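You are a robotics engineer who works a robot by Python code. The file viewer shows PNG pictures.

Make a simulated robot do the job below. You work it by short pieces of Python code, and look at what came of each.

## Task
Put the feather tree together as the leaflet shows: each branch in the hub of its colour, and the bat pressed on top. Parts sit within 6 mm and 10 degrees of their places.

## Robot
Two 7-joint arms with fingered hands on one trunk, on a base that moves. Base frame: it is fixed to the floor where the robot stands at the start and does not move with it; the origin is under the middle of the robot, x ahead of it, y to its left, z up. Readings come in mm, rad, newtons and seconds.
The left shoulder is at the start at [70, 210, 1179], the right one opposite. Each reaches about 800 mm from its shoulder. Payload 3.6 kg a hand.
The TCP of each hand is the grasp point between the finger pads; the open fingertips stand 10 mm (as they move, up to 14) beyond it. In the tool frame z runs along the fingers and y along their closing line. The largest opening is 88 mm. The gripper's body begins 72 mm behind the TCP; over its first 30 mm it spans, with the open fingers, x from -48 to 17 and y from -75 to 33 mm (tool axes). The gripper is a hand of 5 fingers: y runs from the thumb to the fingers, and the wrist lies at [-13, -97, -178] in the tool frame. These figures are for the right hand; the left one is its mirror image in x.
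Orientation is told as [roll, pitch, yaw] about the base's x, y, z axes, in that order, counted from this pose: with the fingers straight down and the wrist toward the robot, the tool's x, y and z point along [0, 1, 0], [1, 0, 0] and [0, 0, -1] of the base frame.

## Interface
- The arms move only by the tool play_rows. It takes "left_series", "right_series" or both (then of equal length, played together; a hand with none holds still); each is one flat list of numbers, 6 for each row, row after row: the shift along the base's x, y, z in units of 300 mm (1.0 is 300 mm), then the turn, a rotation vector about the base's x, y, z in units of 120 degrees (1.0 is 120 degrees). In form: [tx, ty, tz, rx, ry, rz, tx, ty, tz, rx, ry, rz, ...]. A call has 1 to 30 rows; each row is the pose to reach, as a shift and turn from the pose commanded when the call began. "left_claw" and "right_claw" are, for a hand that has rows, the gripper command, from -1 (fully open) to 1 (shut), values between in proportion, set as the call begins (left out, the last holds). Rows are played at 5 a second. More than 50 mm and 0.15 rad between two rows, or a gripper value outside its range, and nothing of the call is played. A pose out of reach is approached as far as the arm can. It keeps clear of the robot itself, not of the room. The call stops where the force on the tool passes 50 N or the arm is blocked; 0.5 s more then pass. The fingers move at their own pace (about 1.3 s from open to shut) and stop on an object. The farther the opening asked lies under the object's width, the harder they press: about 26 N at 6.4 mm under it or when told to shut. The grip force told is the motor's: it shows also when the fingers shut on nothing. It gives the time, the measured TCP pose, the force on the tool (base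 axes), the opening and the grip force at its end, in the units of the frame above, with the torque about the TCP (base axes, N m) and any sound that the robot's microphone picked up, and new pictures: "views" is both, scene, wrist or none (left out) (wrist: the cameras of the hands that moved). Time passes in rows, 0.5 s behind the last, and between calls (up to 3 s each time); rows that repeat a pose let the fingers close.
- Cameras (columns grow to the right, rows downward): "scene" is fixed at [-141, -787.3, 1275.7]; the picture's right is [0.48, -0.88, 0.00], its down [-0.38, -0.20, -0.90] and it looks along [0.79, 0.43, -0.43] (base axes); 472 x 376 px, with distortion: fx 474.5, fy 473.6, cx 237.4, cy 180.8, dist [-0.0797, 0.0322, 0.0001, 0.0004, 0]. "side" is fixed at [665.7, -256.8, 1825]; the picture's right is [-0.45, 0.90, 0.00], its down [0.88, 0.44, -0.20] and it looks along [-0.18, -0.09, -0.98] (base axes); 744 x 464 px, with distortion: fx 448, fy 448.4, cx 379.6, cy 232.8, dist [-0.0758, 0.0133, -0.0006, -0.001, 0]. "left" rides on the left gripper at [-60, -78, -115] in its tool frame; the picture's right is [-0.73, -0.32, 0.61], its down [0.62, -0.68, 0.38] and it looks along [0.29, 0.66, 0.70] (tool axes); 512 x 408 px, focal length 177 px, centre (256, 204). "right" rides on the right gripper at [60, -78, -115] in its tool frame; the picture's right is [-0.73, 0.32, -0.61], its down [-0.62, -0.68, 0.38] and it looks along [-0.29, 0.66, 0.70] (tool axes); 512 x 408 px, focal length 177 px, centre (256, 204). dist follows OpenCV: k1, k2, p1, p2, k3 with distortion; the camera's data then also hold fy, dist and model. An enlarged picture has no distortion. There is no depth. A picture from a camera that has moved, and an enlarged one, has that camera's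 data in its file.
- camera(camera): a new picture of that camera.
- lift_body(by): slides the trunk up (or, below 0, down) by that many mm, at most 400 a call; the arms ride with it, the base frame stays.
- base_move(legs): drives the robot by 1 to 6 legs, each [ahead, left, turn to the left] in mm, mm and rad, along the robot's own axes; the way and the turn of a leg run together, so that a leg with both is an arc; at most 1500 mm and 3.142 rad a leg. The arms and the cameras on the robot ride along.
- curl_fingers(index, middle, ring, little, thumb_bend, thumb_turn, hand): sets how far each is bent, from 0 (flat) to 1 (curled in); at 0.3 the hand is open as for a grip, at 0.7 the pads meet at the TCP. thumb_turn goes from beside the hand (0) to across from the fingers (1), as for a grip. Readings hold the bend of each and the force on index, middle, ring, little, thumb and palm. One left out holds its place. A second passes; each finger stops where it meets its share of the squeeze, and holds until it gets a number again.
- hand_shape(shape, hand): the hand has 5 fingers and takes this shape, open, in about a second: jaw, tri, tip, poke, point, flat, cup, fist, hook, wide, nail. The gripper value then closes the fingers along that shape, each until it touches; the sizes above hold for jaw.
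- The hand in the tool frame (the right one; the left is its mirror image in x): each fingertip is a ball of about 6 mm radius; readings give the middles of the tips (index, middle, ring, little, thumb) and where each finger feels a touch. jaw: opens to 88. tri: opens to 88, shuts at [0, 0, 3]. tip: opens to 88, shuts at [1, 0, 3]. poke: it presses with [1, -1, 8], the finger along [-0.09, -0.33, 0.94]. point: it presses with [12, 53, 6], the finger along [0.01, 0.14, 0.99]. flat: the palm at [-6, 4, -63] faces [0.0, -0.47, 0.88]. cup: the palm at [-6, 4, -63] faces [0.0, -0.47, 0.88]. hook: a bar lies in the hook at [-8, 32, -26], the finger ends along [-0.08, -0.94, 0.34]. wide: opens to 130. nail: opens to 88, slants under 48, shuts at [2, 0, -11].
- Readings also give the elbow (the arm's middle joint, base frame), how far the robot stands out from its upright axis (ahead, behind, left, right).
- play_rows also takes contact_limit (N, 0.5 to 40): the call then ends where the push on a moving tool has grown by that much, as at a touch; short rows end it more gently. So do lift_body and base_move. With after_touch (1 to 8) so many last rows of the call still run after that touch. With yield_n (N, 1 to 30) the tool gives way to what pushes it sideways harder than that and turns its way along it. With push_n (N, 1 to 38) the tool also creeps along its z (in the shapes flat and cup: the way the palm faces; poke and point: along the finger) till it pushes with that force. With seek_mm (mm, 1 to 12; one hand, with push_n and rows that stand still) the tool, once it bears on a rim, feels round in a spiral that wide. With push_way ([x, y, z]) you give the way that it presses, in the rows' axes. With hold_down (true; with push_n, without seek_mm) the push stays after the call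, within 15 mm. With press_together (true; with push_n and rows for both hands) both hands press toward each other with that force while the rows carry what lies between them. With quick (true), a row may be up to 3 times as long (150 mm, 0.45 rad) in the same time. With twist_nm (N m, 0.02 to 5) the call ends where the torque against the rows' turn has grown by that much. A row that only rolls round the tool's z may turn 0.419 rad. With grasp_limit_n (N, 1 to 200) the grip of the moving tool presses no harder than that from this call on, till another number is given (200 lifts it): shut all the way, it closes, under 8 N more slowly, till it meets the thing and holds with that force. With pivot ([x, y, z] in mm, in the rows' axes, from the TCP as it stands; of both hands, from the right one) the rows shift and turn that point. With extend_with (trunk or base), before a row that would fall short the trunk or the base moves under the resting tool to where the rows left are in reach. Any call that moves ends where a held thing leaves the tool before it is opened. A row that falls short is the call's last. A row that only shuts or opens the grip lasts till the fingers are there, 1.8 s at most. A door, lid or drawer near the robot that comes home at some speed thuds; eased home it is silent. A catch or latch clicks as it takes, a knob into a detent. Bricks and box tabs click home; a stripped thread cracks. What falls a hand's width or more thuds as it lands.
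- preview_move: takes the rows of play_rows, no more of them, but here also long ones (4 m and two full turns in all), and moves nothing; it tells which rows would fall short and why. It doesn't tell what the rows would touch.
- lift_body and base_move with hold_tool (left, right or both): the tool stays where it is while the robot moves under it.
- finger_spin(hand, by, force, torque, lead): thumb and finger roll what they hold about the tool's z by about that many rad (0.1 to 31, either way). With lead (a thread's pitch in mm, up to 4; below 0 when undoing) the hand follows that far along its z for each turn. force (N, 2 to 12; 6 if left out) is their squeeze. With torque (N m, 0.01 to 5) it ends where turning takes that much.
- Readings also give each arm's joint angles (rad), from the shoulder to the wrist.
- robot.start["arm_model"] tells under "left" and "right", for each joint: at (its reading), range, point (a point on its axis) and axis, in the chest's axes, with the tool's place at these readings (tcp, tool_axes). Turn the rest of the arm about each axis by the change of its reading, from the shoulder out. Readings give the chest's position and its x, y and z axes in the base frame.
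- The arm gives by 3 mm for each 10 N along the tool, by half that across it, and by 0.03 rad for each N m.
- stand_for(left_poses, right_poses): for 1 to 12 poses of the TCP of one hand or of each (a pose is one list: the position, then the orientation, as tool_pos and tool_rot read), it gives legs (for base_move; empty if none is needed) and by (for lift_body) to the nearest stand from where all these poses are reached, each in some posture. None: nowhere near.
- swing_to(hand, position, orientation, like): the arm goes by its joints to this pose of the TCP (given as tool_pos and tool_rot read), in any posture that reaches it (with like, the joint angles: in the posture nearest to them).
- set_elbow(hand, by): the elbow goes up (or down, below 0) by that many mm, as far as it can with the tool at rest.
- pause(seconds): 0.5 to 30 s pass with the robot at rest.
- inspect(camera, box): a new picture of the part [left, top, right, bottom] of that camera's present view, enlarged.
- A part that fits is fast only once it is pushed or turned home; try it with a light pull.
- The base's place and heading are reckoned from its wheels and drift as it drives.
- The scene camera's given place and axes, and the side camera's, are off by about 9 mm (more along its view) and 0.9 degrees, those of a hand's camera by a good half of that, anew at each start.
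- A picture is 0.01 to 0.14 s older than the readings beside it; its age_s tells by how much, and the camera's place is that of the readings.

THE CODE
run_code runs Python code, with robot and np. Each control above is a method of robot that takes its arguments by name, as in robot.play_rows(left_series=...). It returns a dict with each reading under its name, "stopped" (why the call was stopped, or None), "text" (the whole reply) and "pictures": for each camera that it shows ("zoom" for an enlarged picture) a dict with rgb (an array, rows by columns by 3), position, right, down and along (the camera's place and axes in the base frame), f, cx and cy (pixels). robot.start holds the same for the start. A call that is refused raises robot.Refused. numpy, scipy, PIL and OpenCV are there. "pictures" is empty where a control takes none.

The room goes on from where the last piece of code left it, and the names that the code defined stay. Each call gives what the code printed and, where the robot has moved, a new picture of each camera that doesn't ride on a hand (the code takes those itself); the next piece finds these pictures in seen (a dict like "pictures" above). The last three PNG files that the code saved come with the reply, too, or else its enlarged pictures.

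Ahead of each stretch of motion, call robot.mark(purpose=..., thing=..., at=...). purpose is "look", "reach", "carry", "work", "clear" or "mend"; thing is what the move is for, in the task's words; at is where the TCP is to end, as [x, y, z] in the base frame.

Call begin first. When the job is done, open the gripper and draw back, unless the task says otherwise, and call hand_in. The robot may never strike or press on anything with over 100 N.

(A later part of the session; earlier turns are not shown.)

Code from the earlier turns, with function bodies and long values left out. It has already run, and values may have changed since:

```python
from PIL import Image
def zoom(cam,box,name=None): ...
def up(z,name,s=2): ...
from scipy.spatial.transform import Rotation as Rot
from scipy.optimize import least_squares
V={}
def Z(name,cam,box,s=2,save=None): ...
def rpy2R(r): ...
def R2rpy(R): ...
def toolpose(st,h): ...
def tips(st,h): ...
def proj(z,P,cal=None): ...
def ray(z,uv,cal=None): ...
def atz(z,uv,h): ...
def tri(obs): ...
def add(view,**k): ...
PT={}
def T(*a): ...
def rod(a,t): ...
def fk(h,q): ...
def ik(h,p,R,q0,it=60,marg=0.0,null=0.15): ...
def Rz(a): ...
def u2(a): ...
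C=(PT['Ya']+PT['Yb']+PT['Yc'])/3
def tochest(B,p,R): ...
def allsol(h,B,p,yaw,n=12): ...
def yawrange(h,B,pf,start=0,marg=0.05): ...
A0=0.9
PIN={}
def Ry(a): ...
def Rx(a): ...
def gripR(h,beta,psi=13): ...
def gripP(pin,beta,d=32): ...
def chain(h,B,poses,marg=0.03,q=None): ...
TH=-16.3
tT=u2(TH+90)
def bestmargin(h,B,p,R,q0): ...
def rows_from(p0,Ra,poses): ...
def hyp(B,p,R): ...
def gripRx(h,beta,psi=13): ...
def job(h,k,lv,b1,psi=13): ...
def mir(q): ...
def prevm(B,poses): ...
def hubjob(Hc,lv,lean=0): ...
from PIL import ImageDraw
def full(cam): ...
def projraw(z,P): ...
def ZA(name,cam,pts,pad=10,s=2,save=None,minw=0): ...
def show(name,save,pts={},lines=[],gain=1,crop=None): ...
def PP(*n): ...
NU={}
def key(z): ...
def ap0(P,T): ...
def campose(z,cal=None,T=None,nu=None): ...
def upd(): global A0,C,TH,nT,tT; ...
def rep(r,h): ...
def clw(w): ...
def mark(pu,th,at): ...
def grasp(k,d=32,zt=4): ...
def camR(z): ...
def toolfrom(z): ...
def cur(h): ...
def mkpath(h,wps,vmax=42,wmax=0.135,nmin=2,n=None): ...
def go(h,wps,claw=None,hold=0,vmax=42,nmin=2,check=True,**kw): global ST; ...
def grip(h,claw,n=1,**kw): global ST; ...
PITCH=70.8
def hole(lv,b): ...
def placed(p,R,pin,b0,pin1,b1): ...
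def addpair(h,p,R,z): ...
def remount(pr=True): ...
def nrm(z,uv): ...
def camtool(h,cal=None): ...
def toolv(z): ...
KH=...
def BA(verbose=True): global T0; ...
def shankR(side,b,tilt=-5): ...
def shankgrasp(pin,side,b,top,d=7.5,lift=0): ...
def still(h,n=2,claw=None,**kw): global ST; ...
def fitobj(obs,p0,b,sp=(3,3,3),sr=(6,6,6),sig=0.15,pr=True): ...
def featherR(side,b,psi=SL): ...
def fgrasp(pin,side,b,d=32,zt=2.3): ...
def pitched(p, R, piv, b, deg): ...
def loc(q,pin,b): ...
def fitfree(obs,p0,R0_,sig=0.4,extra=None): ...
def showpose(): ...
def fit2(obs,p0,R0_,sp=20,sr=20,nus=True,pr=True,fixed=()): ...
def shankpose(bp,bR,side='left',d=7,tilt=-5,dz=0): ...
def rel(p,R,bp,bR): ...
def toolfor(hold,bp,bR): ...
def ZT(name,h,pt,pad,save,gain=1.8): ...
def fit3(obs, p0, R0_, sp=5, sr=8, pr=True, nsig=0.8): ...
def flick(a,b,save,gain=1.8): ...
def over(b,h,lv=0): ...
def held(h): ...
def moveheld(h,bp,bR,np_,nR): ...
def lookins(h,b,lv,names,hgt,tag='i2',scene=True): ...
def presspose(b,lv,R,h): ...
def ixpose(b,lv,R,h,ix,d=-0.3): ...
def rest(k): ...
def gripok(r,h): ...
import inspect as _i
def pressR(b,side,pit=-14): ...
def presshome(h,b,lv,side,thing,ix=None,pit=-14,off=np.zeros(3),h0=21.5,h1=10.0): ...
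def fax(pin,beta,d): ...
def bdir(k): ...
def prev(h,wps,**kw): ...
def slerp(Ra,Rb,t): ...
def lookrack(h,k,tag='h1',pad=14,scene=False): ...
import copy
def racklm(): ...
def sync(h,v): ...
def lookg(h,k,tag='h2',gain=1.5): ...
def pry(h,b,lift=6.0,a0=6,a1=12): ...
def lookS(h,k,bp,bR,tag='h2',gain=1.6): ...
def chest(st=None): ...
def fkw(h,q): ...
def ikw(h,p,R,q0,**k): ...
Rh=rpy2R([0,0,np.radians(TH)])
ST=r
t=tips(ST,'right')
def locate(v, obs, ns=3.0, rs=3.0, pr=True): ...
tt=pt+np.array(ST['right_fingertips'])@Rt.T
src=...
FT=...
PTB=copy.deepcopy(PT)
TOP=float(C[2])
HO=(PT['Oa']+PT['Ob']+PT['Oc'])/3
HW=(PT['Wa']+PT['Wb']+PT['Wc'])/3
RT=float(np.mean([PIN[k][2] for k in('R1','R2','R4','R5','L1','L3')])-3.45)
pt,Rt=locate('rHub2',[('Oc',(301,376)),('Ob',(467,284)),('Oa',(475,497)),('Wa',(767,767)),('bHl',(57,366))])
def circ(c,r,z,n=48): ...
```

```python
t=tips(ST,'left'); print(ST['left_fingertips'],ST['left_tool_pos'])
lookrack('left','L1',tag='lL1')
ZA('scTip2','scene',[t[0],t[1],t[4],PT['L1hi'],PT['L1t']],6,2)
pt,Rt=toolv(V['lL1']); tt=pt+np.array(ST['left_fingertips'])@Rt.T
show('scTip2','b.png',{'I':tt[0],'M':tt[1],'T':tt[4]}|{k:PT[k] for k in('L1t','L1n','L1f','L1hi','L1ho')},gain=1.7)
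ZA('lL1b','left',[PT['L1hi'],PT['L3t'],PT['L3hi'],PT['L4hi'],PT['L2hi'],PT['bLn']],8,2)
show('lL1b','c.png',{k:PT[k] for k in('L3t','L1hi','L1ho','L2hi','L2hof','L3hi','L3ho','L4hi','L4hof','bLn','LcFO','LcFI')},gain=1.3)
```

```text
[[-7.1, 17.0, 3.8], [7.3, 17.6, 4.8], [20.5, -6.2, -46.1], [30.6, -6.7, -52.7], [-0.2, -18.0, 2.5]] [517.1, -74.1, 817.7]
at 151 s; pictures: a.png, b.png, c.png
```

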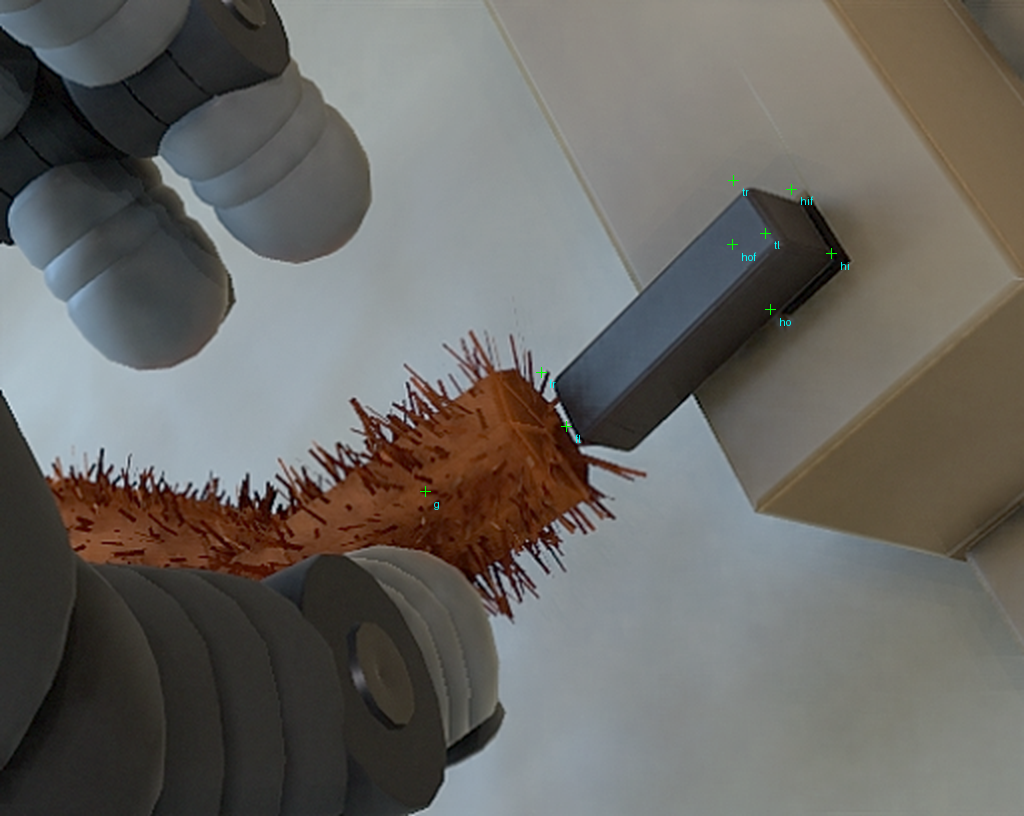

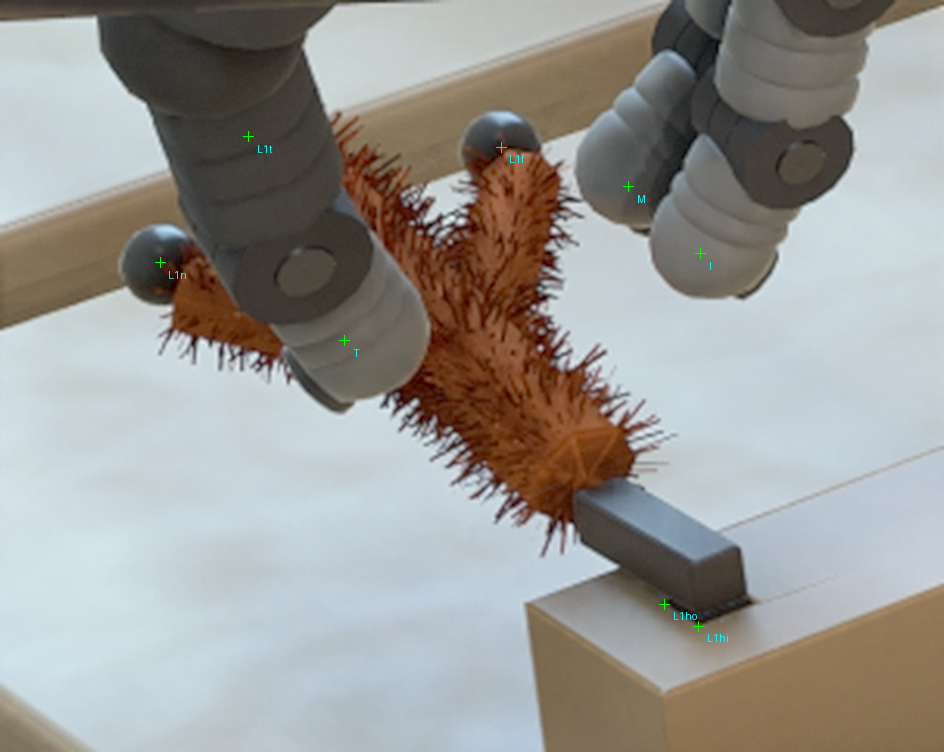

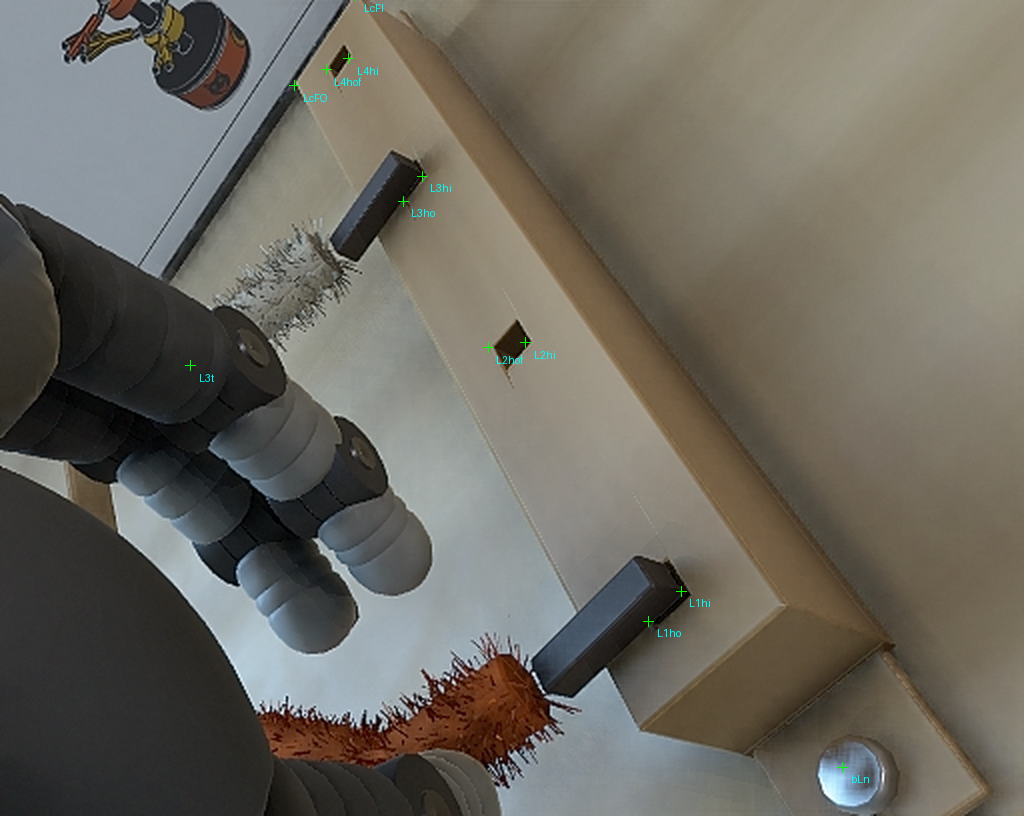

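```python
add('lL1',L1hiX=(852,262),L1hifX=(806,192),LcNI=(1020,281),LcNO=(759,511))
add('scTip2',L1hiX=(700,623),L1hifX=(756,601),LcNI=(662,693),LcNO=(527,605),L1n=(159,263),L1f=(501,150))
add('lL1b',LcFO=(296,86),LcNI=(784,605),LcNO=(641,728))
FT+=[('lL1','scTip2',(706,242),np.array([-7,16.8,2.9])),('lL1','scTip2',(630,172),np.array([7,16.8,2.9])),('lL1','scTip2',(368,338),np.array([0,-16.4,2.7]))]
KH.append(('left',np.array(nrm(V['lL1'],(298,189))),np.array([-7.0,16.8,2.9]))); KH.append(('left',np.array(nrm(V['lL1'],(150,292))),np.array([7.0,16.8,2.9])))
PTB=copy.deepcopy(PT); BA(2)
for n in ['R1t','R5t','Ya','Wa','Oa','L1t']: print(n,PT[n],(PT[n]-PTB[n]).round(1))
for n in ['L1hiX','L1hifX','LcNI','LcNO','LcFO','LcFI']: print(n,PT[n])
upd(); print(PIN['L1'],C)
```

```text
res LcFO sdL [-0.77  0.14]
res LcFI sdL [0.51 0.01]
res LcFI rL [0.86 0.49]
kh left [ 0.13 -0.02]
kh left [0.38 0.09]
kh right [ 0.01 -0.03]
kh right [-0.19 -0.4 ]
kh right [ 0.59 -0.43]
kh right [ 0.36 -0.34]
kh left [-0.3  -0.28]
kh left [0.36 0.28]
ft rHub2 [-0.17  0.38]
ft rHub2 [-0.07  0.05]
ft rHub2 [0.01 0.2 ]
ft lL1 [0.07 0.19]
ft lL1 [0.07 0.16]
ft lL1 [-0.02 -0.57]
cost 150.58507476738785 593 T0 [-0.41  4.15  0.3 ]
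scene [-3.3 -5.  -0.7] [ 0.53  0.25 -0.47]
side [ 4.2 -4.7 10.9] [-0.34 -0.22  0.4 ]
left [-1.8 -2.4  3.9] [-0.22 -0.54 -0.47]
right [ 4.5 -2.4  5.9] [-0.07  0.4  -0.07]
left [ 397.1 -543.   935.4] [-0.05  0.07 -1.2 ] [ 0.87 -1.62  0.23]
left [ 410.1 -129.3  910.6] [-0.24 -0.5   0.79] [-0.13 -0.23 -0.36]
left [ 490.7  -72.3 1233.3] [ 0.87  0.15 -0.77] [-0.4   0.98 -0.61]
left [ 514.1 -448.  1234. ] [-0.57 -0.09  0.75] [-0.4  -0.1   0.34]
left [ 576.1 -179.2  943.8] [-1.04 -0.22  0.31] [ 0.18 -0.74  0.06]
left [ 583.  -172.8  892.7] [0.63 0.92 0.09] [-0.71  0.49 -0.53]
right [ 211.3 -697.9 1215. ] [ 0.66  0.49 -0.1 ] [ 1.76  1.29 -1.08]
right [ 263.9 -396.6 1214.2] [-0.31 -1.53 -0.63] [ 0.28 -0.34  0.98]
right [ 557.4 -491.2 1089.8] [-0.4   0.84  0.29] [-2.54 -0.14  0.39]
right [ 669.9 -433.6  982.2] [ 0.92  0.35 -0.16] [-0.07  0.   -0.41]
R1t [ 387.8  -539.61  800.68] [ 0.  -0.1 -0. ]
R5t [ 572.92 -619.37  806.7 ] [ 0. -0. -0.]
Ya [ 492.28 -326.15  864.48] [-0. -0. -0.]
Wa [ 691.27 -580.4   837.43] [ 0.  0. -0.]
Oa [ 715.94 -524.76  837.41] [ 0.   0.1 -0. ]
L1t [536.36 -16.36 806.71] [-0.2  0.   0. ]
L1hiX [ 508.44 -101.06  785.86]
L1hifX [ 514.69 -102.76  785.98]
LcNI [ 496.87 -107.24  785.51]
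LcNO [503.61 -83.09 785.46]
LcFO [ 687.88 -134.07  784.86]
LcFI [ 680.64 -159.04  784.7 ]
[513.25 -97.95 788.51] [ 509.3  -325.78  864.51]
at 151 s; pictures: none, as the robot has not moved
```

```python
RT=785.2; TOP=float(C[2]); racklm(); HO=(PT['Oa']+PT['Ob']+PT['Oc'])/3; HW=(PT['Wa']+PT['Wb']+PT['Wc'])/3
pt,Rt=locate('rHub2',[('Oc',(301,376)),('Ob',(467,284)),('Oa',(475,497)),('Wa',(767,767)),('bHl',(57,366))])
sync('right','rHub2'); pgH=HO-[0,0,5.5]
mark('reach','orange hub',pgH)
r=go('right',[(pgH+[0,0,14],Rh,14),(pgH,Rh,9)],claw=clw(66))
r=still('right',3,claw=1,grasp_limit_n=15); gripok(r,'right')
t=tips(ST,'right')
z=ZA('q1','right',[HO+30*tT,HO-30*tT,HO-[0,0,75]+25*tT,t[0],t[1],t[4]],10,2)
show('q1','a.png',{k:PT[k] for k in ['Oa','Ob','Oc','bHl']},gain=1.5)
ZA('q1s','scene',[HO+[0,0,30],HO-[0,0,75]+40*tT,HO-40*tT],6,2)
show('q1s','b.png',{k:PT[k] for k in ['Oa','Ob','Oc']},gain=1.6)
```

```text
nu [ 1.   0.5  0.2  0.2 -1.1 -0.5] res [-0.5  0.2  0.4 -0.2  0.7 -0.  -0.4 -0.2 -0.2  0.2] tool [ 727.92 -513.98  867.57]
right t 151.9 pos [ 726.3 -512.9  833. ] rot [ -0.1   0.2 -16. ] F [-1.1, 0.9, 0.2] Tq [0.01, 0.0, -0.01] w 66.3 g 0.0 ff [0.1, 0.1, 0.0, 0.0, 0.0, 0.0] q [1.299, 0.161, -1.607, 0.759, 0.944, -0.841, 0.871]  
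   > right joints allow a turn about the tool's z of: [0.524, -0.524]
   rows 5 reading-target [-1.9 -0.1  1.2] [-0.05  0.25 -0.13]
right t 154.3 pos [ 726.2 -512.7  832.7] rot [ -0.1   0.2 -16. ] F [0.9, 0.3, -0.7] Tq [0.01, -0.01, -0.02] w 42.6 g 14.7 ff [7.1, 7.6, 0.0, 0.1, 14.8, 0.1] q [1.299, 0.161, -1.607, 0.759, 0.944, -0.841, 0.871]  
   > right joints allow a turn about the tool's z of: [0.524, -0.524]
   tips [[8.0, 28.2, 3.0], [-6.9, 27.8, 2.6], [-21.6, -5.4, -52.8], [-31.0, -5.1, -58.9], [-0.5, -30.4, 1.8]] touch [[5.9, 25.2, 2.5], [-6.4, 24.4, 3.3], None, None, [0.5, -26.1, 1.5]] meanF [-0.06, 0.05, -0.02]
touch-tip z [-0.5, 0.7, -0.3]
at 154 s; pictures: scene, side, a.png, b.png
```

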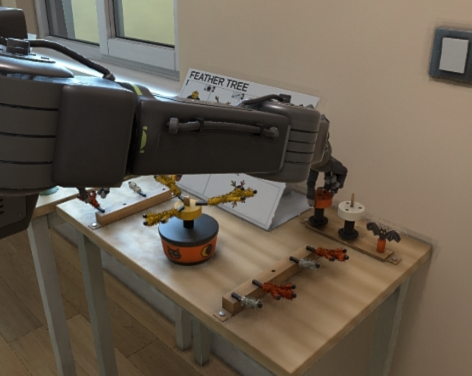

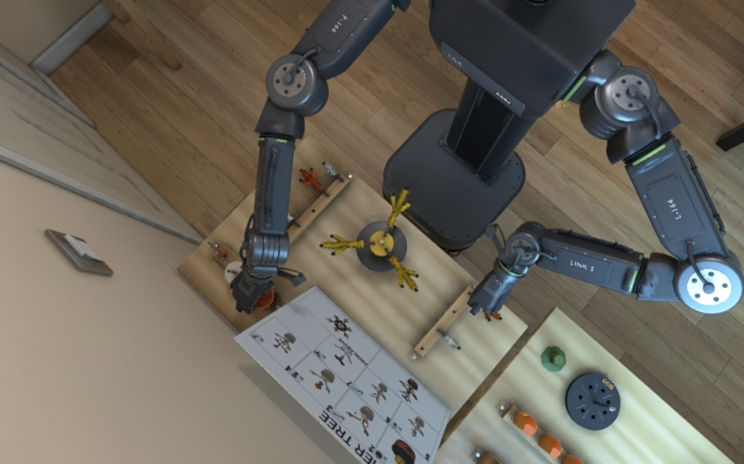

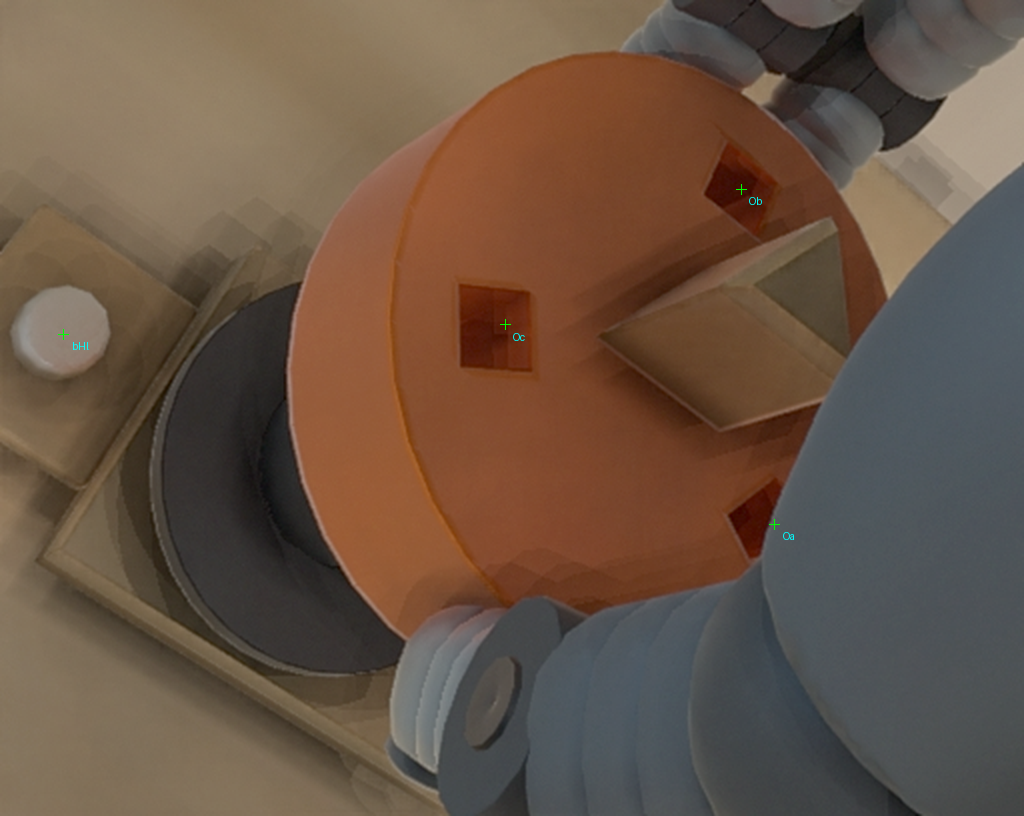

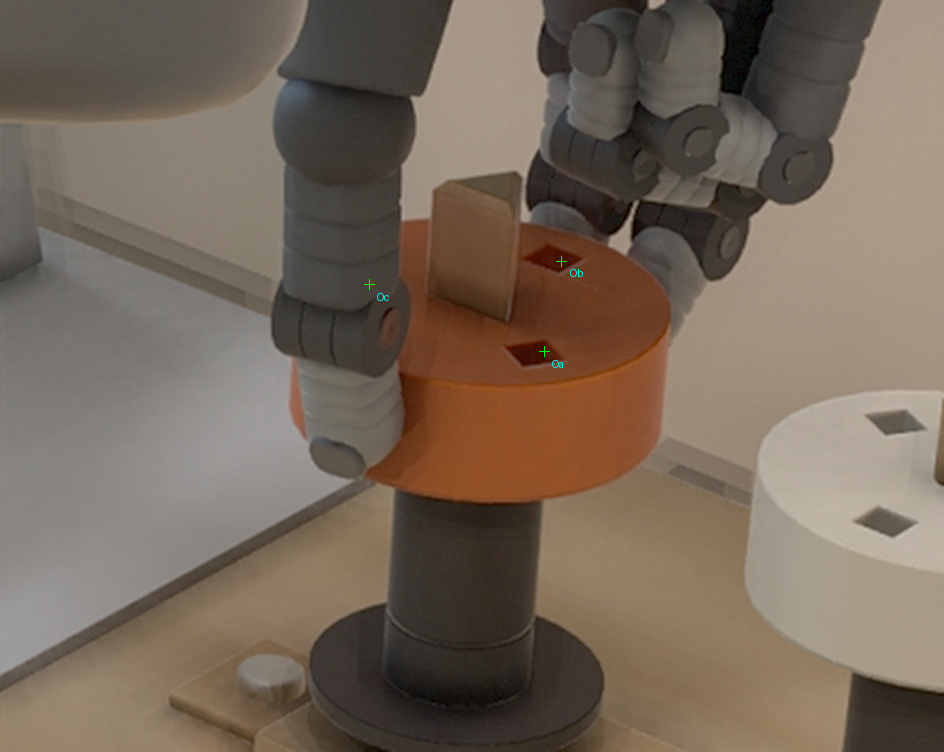

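```python
pt,Rt=locate('q1',[('bHl',(60,330))],ns=1.5,rs=1.5)
HM={'Ob':(17,0,0),'Oc':(-8.5,14.72,0),'Oa':(-8.5,-14.72,0)}
hp,hR=fit2([('q1',HM['Ob'],(742,190)),('q1',HM['Oc'],(496,328)),('q1s',HM['Ob'],(554,258)),('q1s',HM['Oa'],(536,353))],HO,Rz(TH),sp=2,sr=1,nus=False)
HOLD=rel(pt,Rt,hp,hR); print(HOLD); sync('right','q1')
p,R=cur('right'); HOLD=(HOLD[0],R.T@Rz(TH))
pf,Rf=toolfor(HOLD,C+[0,0,70.8+16+8],Rz(A0)); print(pf,np.degrees(R2rpy(Rf)))
mark('carry','orange hub',pf-[0,0,24])
r=go('right',[(p+[0,0,8],R,4),(p+[0,0,26],R,8)],contact_limit=8)
gripok(r,'right')
ZA('q2s','scene',[HO+[0,0,45],HO-[0,0,75]+40*tT,HO-40*tT],6,2); show('q2s','b.png',gain=1.8)
```

```text
nu [ 0.3  0.5  0.  -0.1  0.1 -0. ] res [0. 0.] tool [ 727.19 -512.87  832.45]
origin [ 726.91 -512.19  838.03] yaw,pitch(tip down),roll [-16.04  -1.18   0.52] sd [0.17 0.11 0.18 0.66 0.52 0.35] 
  res/sig [-1.6  0.5  0.2  0.2  1.3 -0.6 -0.1 -0.5]
(array([ 0.56, -0.49, -5.58]), array([[-0.  ,  1.  , -0.01],
       [ 1.  , -0.  , -0.03],
       [-0.03, -0.01, -1.  ]]))
[ 509.79 -326.33  953.72] [0.   0.   1.11]
right t 156.1 pos [ 726.  -512.7  859. ] rot [ -0.1   0.2 -16. ] F [-0.1, -0.1, -0.6] Tq [0.01, 0.04, 0.03] w 42.2 g 15.0 ff [7.2, 7.8, 0.0, 0.1, 14.9, 0.0] q [1.347, 0.19, -1.621, 0.831, 0.967, -0.887, 0.892]  
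   > right joints allow a turn about the tool's z of: [0.524, -0.698]
   rows 6 reading-target [-1.2  0.2  0.5] [-0.05  0.25 -0.13]
touch-tip z [0.1, -0.1, 0.5]
at 156 s; pictures: scene, side, b.png
```

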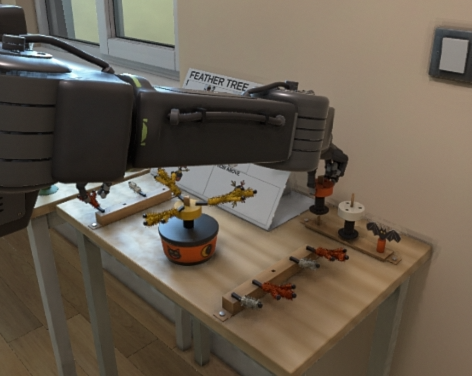

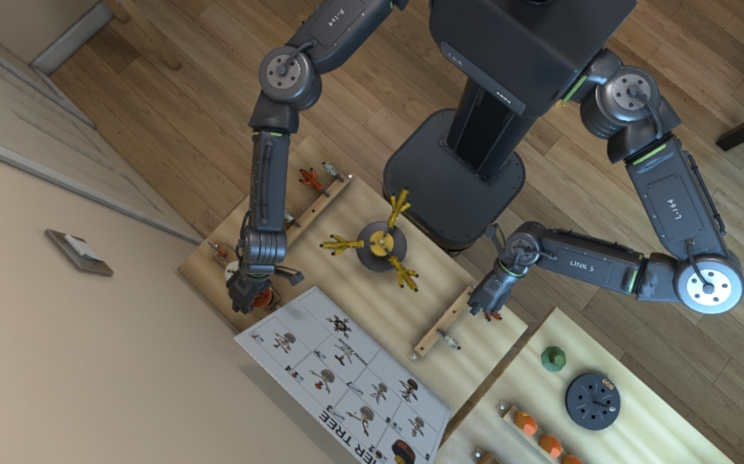

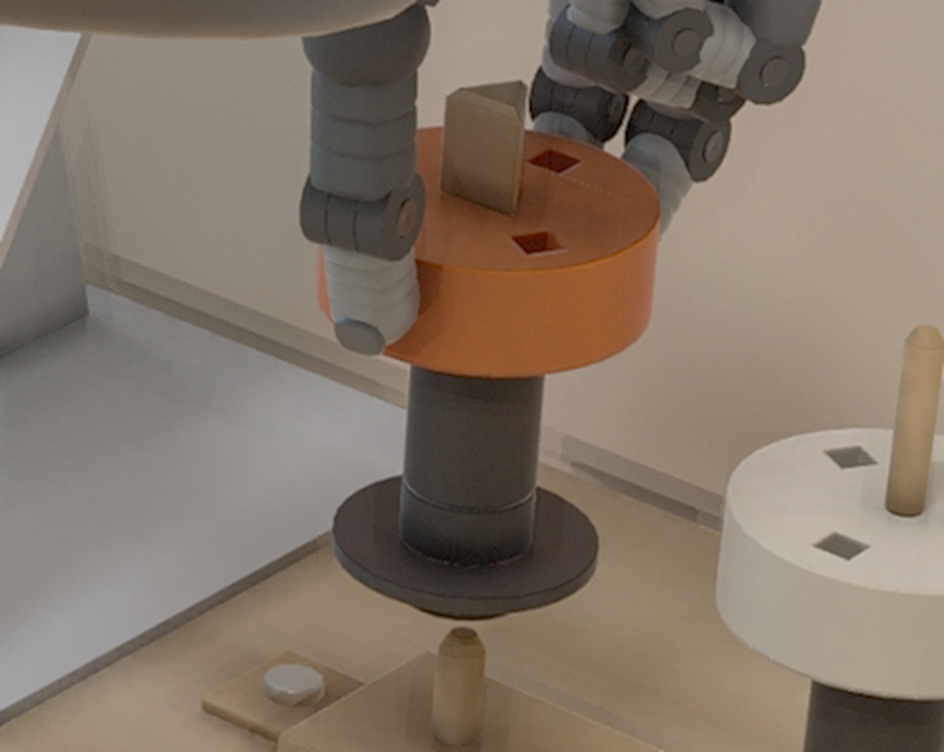

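```python
p,R=cur('right')
wps=[(p+[-6,1,25],R,25),(np.array([660,-490,955.]),slerp(R,Rf,0.25)),(np.array([575,-410,990.]),slerp(R,Rf,0.7)),(pf+[6,-8,18],Rf),(pf,Rf,12)]
r=go('right',wps,hold=1); gripok(r,'right')
def lookhub(lv,hgt,tag='q3',h='right'):
    base=C+[0,0,PITCH*lv]; hq=base+[0,0,PITCH+hgt]
    ZA(tag,h,circ(hq,27,hq[2],8)+circ(base,27,base[2],8),4,2)
    L=[circ(hq,26,hq[2]),circ(hq,21,hq[2]-63),circ(base,26,base[2])]
    show(tag,'a.png',lines=L,gain=1.6)
    ZA(tag+'s','scene',[hq+[0,0,10],base-[0,0,12]],5,2); show(tag+'s','b.png',lines=L,gain=1.6)
lookhub(0,24)
```

```text
right t 159.3 pos [ 508.  -325.6  955.6] rot [-0.1  0.4  1.2] F [-0.2, 0.7, -0.7] Tq [-0.02, 0.0, 0.02] w 42.2 g 15.1 ff [6.9, 8.2, 0.0, 0.0, 15.0, 0.0] q [1.782, 0.3, -1.901, 2.044, 0.951, -1.215, 1.644]  
   > right joints allow a turn about the tool's z of: [1.396, -0.873]
   rows 14 reading-target [-1.8  0.7  1.9] [-0.12  0.4   0.1 ]
touch-tip z [-0.4, 0.7, -0.7]
at 159 s; pictures: scene, side, a.png, b.png
```

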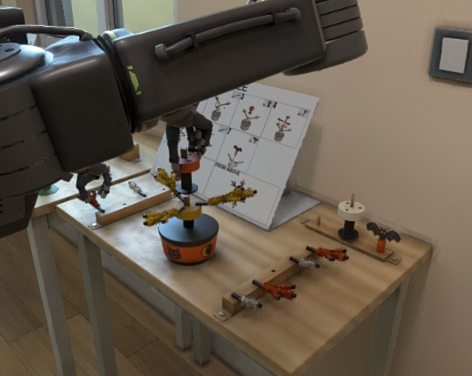

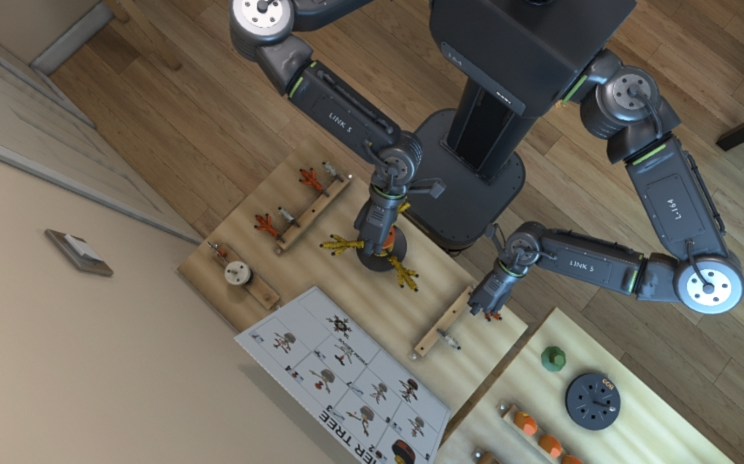

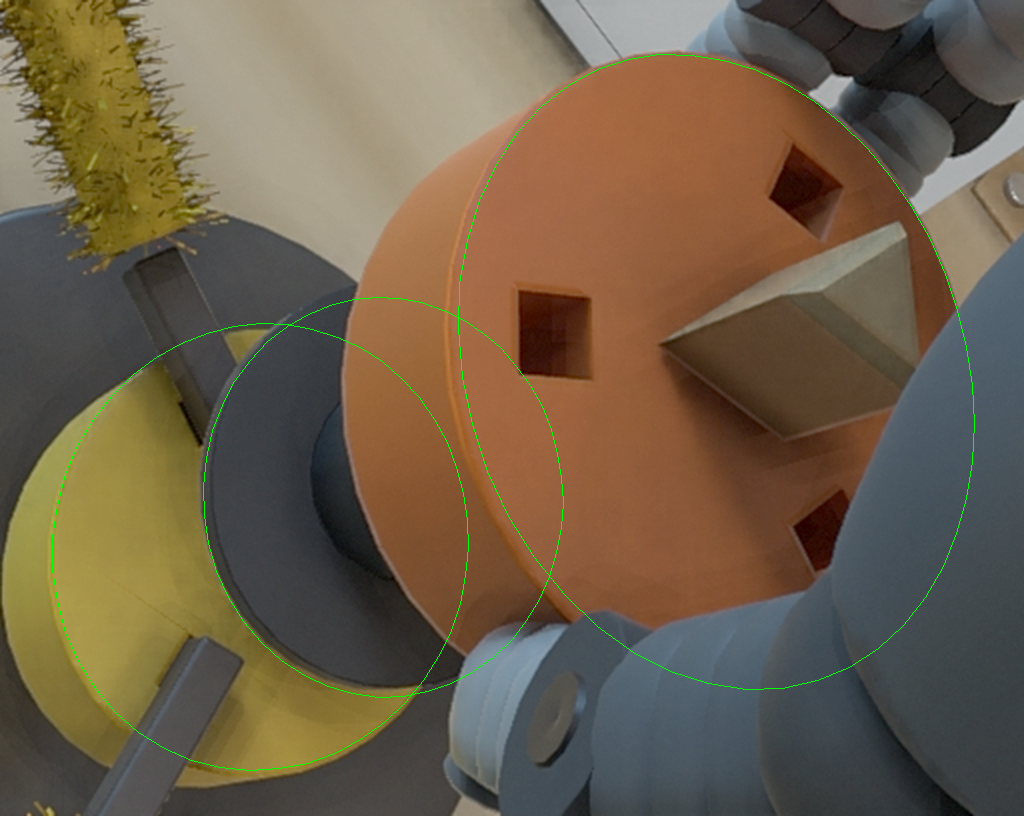

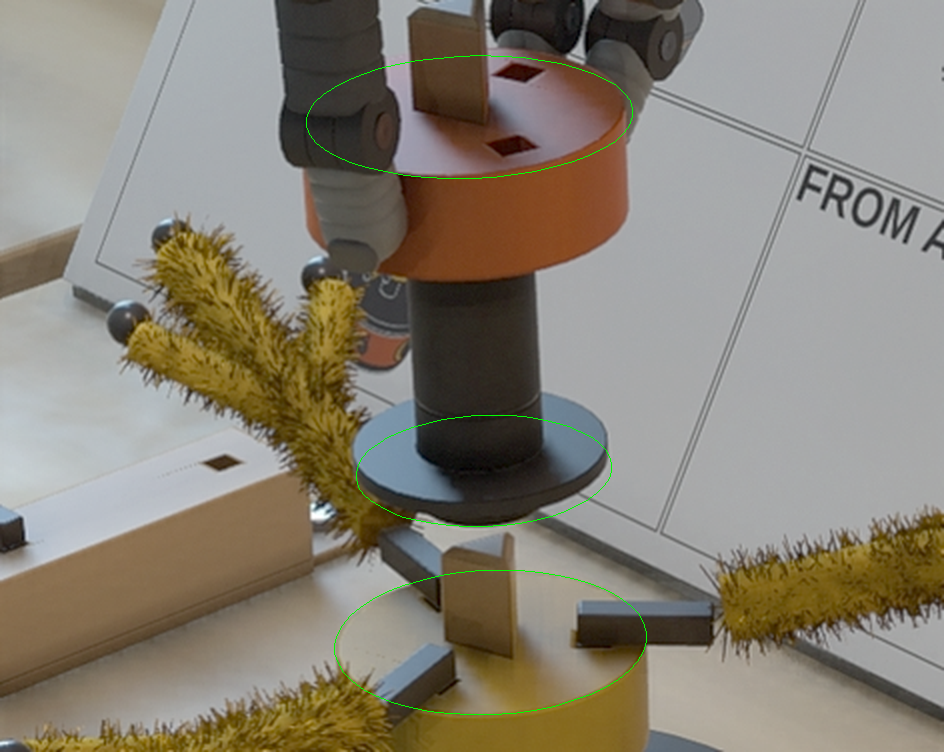

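```python
from scipy.ndimage import map_coordinates, gaussian_filter
def edge(v,a,b,n=80):
    # strongest edge on the segment a->b (upscaled px), sub-pixel
    z=V[v]; s=z['s']; im=z['rgb'].astype(float); a=np.array(a,float); b=np.array(b,float); t=np.linspace(0,1,n); P=a+np.outer(t,b-a)
    d=(b-a)/np.linalg.norm(b-a); nn=np.array([-d[1],d[0]]); vals=0
    for o in(-2,0,2):
        Q=(P+o*nn)/s-0.5+0.5/s*0; vals=vals+np.stack([map_coordinates(im[...,c],[Q[:,1],Q[:,0]],order=3,mode='nearest') for c in range(3)],1)
    g=np.linalg.norm(np.gradient(gaussian_filter(np.sqrt(np.maximum(vals,0)),(n/np.linalg.norm(b-a)*1.0,0)),axis=0),axis=1); i=int(np.argmax(g[2:-2]))+2
    return P[i]
def arcedges(v,c,Rm,r,angs,w=7):
    out=[]
    for a in angs:
        P=c+Rm@(r*u2(a)); P2=c+Rm@(r*u2(a+1)); u=proj(V[v],P); t=proj(V[v],P2)-u; n=np.array([t[1],-t[0]])/np.linalg.norm(t)
        out.append(edge(v,u-w*n,u+w*n))
    return out
def circres(v,uv,c,Rm,r,nu=None):
    z=V[v]; p,Rc=campose(z,None,None,nu); a=np.radians(np.arange(0,360,0.5)); P=c+(r*np.stack([np.cos(a),np.sin(a),0*a],1))@Rm.T; q=(P-p)@Rc; n=q[:,:2]/q[:,2:]
    o=[]
    for u in uv:
        m=np.array(nrm(z,u)); i=np.argmin(((n-m)**2).sum(1)); t=n[(i+1)%720]-n[i-1]; t/=np.linalg.norm(t); o.append((t[0]*(m-n[i])[1]-t[1]*(m-n[i])[0])*q[i,2])
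    return np.array(o)
def drawpts(v,save,pts,lines=[],gain=1.6):
    show(v,save,lines=lines,gain=gain); im=Image.open(save); d=ImageDraw.Draw(im)
    for u in pts: d.ellipse([u[0]-2,u[1]-2,u[0]+2,u[1]+2],outline=(255,0,255))
    im.save(save)
I3=np.eye(3); hq=C+[0,0,PITCH+24+1]
eY=arcedges('q3',C,I3,26,[85,95,105,115,125,135,145,155,200,210,220],5)
eF=arcedges('q3',hq-[0,0,62],I3,21,[70,85,100,115,130,145,160,175,190],8)
eT=arcedges('q3',hq,I3,26,[15,25,35,45,55,65,75,90,105,120,135,150],9)
sF=arcedges('q3s',hq-[0,0,62]+[0,0.5,0],I3,21,[135,150,165,245,260,275,290],6)
sT=arcedges('q3s',hq,I3,26,[205,220,235,250,265,280,295,310],8)
sY=arcedges('q3s',C,I3,26,[100,115,130,200,215,230,245,260,275,320,335,350,5],5)
drawpts('q3','a.png',eY+eF+eT); drawpts('q3s','b.png',sF+sT+sY)
```

```text
at 159 s; pictures: a.png, b.png
```

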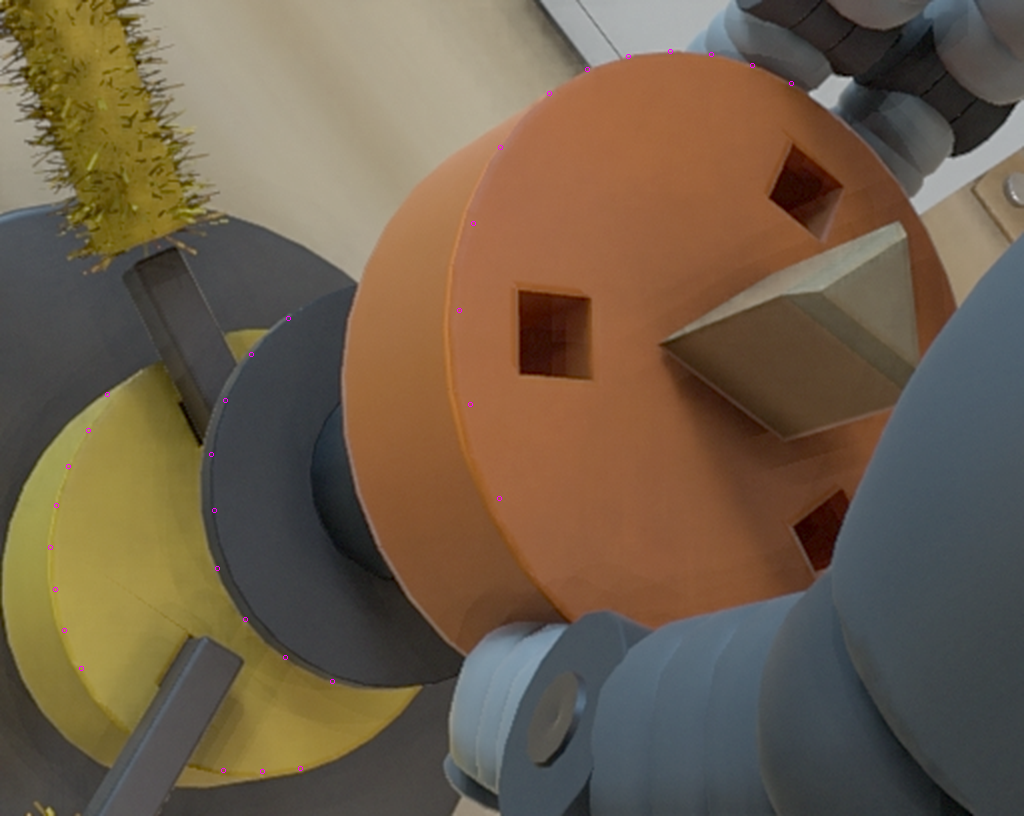

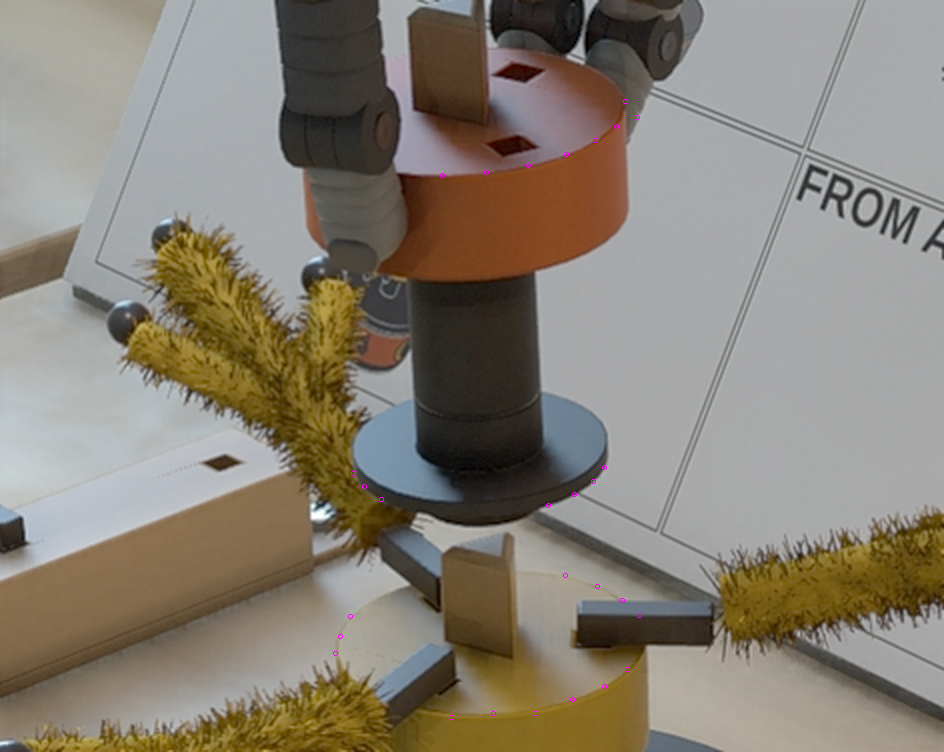

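```python
def fithub(hv,pts,circs,base,p0,R0_,geo=(21,-62.3)):
    # pts: (view,model xyz,uv); circs: (view,'base'|'top'|'flb'|'flt',[uv]); unknown: hub pose, base shift, hand camera nuisance, flange r and z
    k=key(V[hv])
    def f(x):
        p=p0+x[:3]; R=R0_@Rot.from_rotvec(x[3:6],degrees=True).as_matrix(); nu=dict(NU); nu[k]=x[6:12]*[1,1,1,.001,.001,.001]; B=base+x[12:15]; rf,zf=geo[0]+x[15],geo[1]+x[16]
        r=[x[:3]/5,x[3:6]/2,x[6:12]/[1.5,1.5,1.5,2,2,2],x[12:15]/0.5,[x[15]/0.3,x[16]/0.7]]
        for v,m,uv in pts:
            c,Rc=campose(V[v],None,None,nu); P=PT[m]+x[12:15] if isinstance(m,str) else p+R@np.array(m,float); q=(P-c)@Rc; r.append((q[:2]-nrm(V[v],uv)*q[2])/0.2)
        for v,n,uv in circs:
            c,Rm,rr={'base':(B,I3,26),'top':(p,R,26),'bot':(p+R@[0,0,-18],R,26),'flb':(p+R@[0,0,zf],R,rf),'flt':(p+R@[0,0,zf+2.4],R,rf)}[n]
            r.append(circres(v,uv,c,Rm,rr,nu)/0.25)
        return np.concatenate(r)
    s=least_squares(f,np.zeros(17),loss='soft_l1',diff_step=None,x_scale=1.0,max_nfev=25); x=s.x
    p=p0+x[:3]; R=R0_@Rot.from_rotvec(x[3:6],degrees=True).as_matrix(); NU[k]=x[6:12]*[1,1,1,.001,.001,.001]; B=base+x[12:15]
    sd=np.sqrt(np.diag(np.linalg.inv(s.jac.T@s.jac)))
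    print('top-base',p-B,'foot-base',p+R@[0,0,-70]-B,'ypr',Rot.from_matrix(R).as_euler('ZYX',degrees=True),'base shift',x[12:15],'geo',x[15:],'sd',sd[:6],'\n res',s.fun[17:].round(1))
    return p,R,B
pts=[('q3',HM['Ob'],(806,191)),('q3',HM['Oc'],(554,334)),('q3s',HM['Ob'],(519,72)),('q3s',HM['Oa'],(512,146))]
circs=[('q3','base',eY+[(245,329)]),('q3','flb',[(201,490),(218,568),(245,619),(285,657),(332,682),(380,689)]),('q3','flt',[(211,455),(214,510),(225,400),(355,286)]),('q3','top',eT[:6]),
 ('q3s','flb',sF[1:]),('q3s','flt',[(353,456),(607,437),(560,400),(400,404)]),('q3s','top',sT[:6]),('q3s','base',[sY[i] for i in(0,1,2,3,4,5,6,10,11,12)])]
hp,hR,B=fithub('q3',pts,circs,C,C+[0,0,PITCH+24],Rz(A0))
```

```text
top-base [-1.    1.04 96.21] foot-base [ 0.48  1.1  26.23] ypr [ 1.44 -1.21  0.02] base shift [ 0.07 -0.18 -0.12] geo [-0.04 -0.29] sd [0.43 0.3  0.25 0.15 0.19 0.4 ] 
 res [-0.3  0.3  0.4  0.4  0.3  0.3 -0.3 -1.   2.4 -0.5  0.1  0.3  0.5 -0.7 -0.5 -0.4  0.  -0.5  0.8 -0.9  0.2 -0.4  0.3  0.1  0.5 -0.2  0.4 -0.8  0.5
 -0.   0.3  0.1 -0.1 -0.5 -0.5 -0.1 -0.6 -0.2  0.2  0.3  0.   0.  -0.6 -0.1 -0.8  0.8  0.4 -0.1 -0.3 -0.5 -0.7  0.3  0.3 -1.7  0.4  1.8 -1.   1.8
 -1.6 -0.7  0.1  0.6]
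at 159 s; pictures: none, as the robot has not moved
```

```python
sync('right','q3')
p1,R1=moveheld('right',hp,hR,B+[0,0,PITCH+18.5],Rz(A0)); p2=p1-[0,0,20.5]
r=go('right',[(p1,R1,3.5),(p2,R1,3.5)],contact_limit=5); gripok(r,'right')
lookhub(0,0,'q4')
```

```text
right t 161.6 pos [ 509.6 -327.3  929.7] rot [0.2 1.  1.1] F [0.3, 0.6, 3.2] Tq [0.04, 0.02, 0.03] w 42.2 g 14.9 ff [7.4, 7.9, 0.0, 0.1, 14.7, 0.0] q [1.728, 0.291, -1.946, 2.018, 0.89, -1.185, 1.665]  
   > right joints allow a turn about the tool's z of: [1.571, -0.873]
   rows 10 reading-target [-0.4 -0.3  2.8] [ 0.2  -0.24  0.21]
touch-tip z [-0.2, 1.4, 0.0]
at 162 s; pictures: scene, side, a.png, b.png
```

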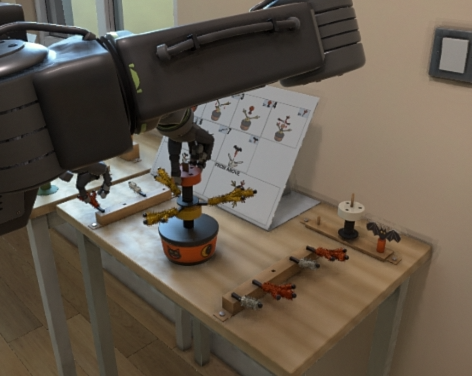

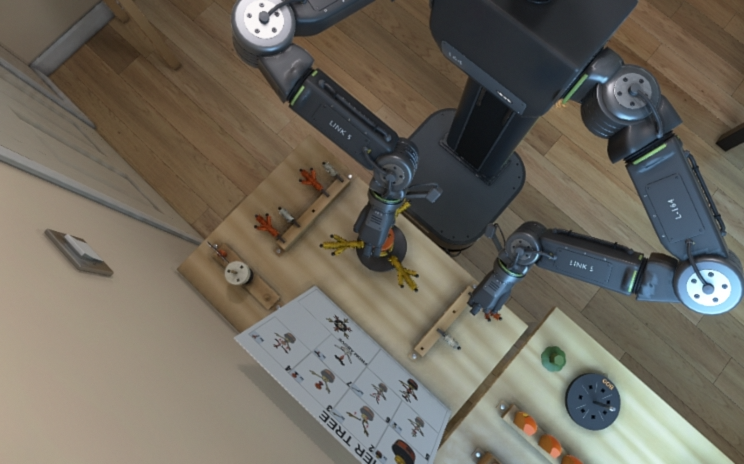

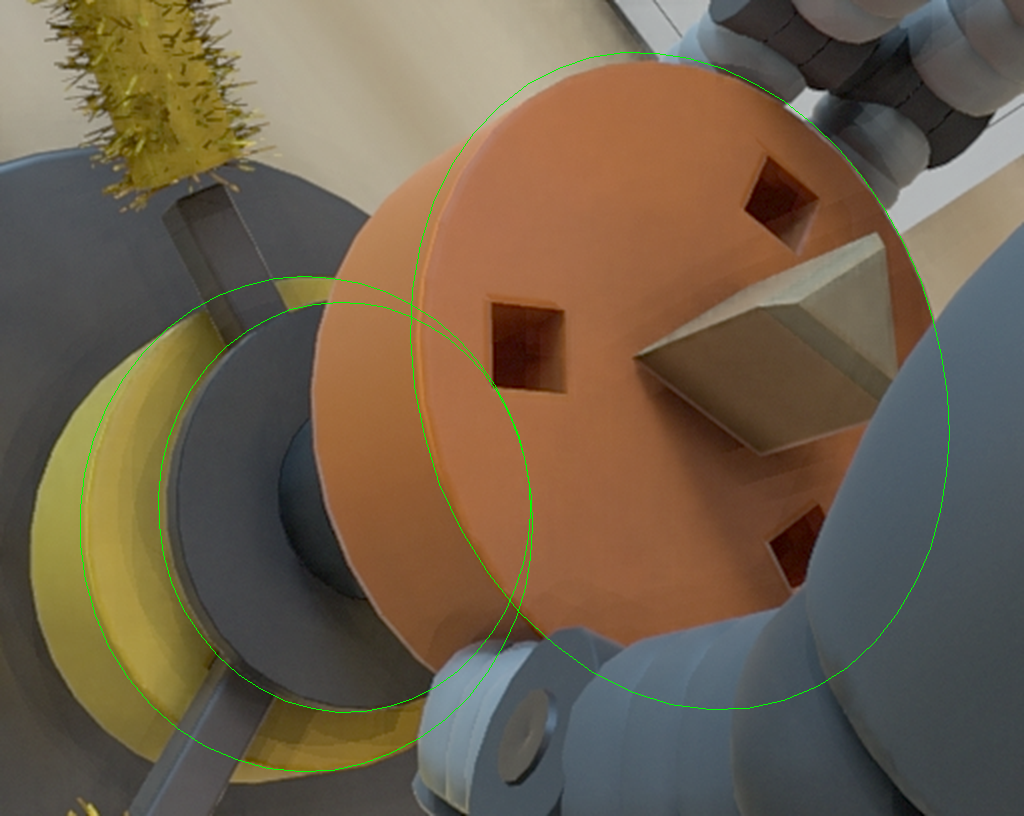

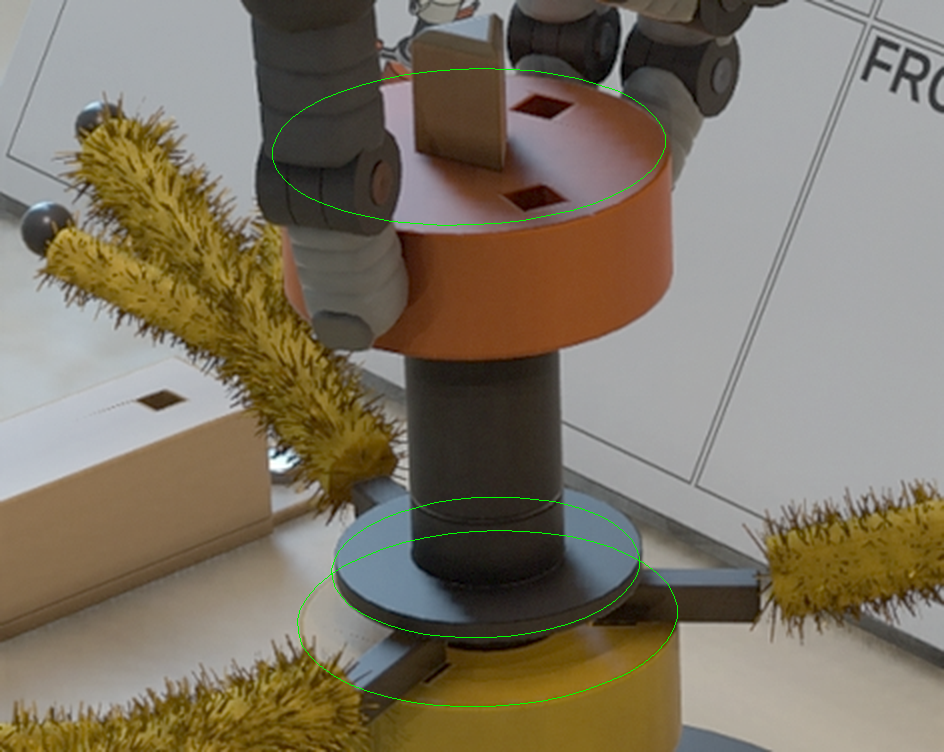

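```python
k='R2'; b=bdir(k); pg,Rg=fgrasp(PIN[k],'right',b,30); print(pg,np.degrees(R2rpy(Rg)))
p,R=cur('right')
wps=[(p+[0,0,1.5],R,1.0),(p+[0,0,42],R,22),(np.array([478,-430,950.]),slerp(R,Rg,0.5)),(np.array([447,-510,870.]),Rg),(pg-24*Rg[:,2],Rg,22)]
mark('clear','orange hub',p+[0,0,42])
r=go('right',wps[:2],claw=clw(64))
mark('reach','orange branch',pg)
r=go('right',wps[2:],claw=clw(22),hold=1)
lookrack('right','R2',tag='u1')
z=ZA('scO','scene',[C+[0,0,95],C-[0,0,10]],6,2); show('scO','b.png',{n:C+[0,0,70]+17*u2(A0+a) for n,a in(('0',0),('120',120),('240',240))},gain=1.5)
z=ZA('sdO','side',[C+[0,0,70]+50*u2(a) for a in(0,90,180,270)],4,1); show('sdO','c.png',{n:C+[0,0,70]+17*u2(A0+a) for n,a in(('0',0),('120',120),('240',240))},gain=1.2)
```

```text
[ 443.52 -525.22  794.95] [-12.83  -3.9  -14.92]
right t 163.9 pos [ 509.9 -325.9  969.6] rot [0.2 1.  1.1] F [-0.2, -0.1, 0.4] Tq [-0.02, 0.0, -0.01] w 66.3 g 0.1 ff [0.0, 0.1, 0.0, 0.0, 0.1, 0.0] q [1.796, 0.312, -1.874, 2.037, 0.998, -1.218, 1.609]  
   > right joints allow a turn about the tool's z of: [1.396, -2.443]
   rows 5 reading-target [-0.1  1.1  0.7] [ 0.2  -0.24  0.21]
right t 167.0 pos [ 442.8 -520.9  820.4] rot [-12.9  -3.9 -15. ] F [0.0, -0.4, 0.5] Tq [0.01, 0.02, 0.01] w 19.4 g 0.1 ff [0.0, 0.0, 0.0, 0.0, 0.1, 0.1] q [1.677, 0.571, -2.398, 2.196, 0.445, -1.339, 1.976]  
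   > right joints allow a turn about the tool's z of: [0.524, -1.047]
   rows 11 reading-target [-0.6 -1.2  2.1] [-0.06  0.02 -0.09]
at 167 s; pictures: scene, side, a.png, b.png, c.png
```

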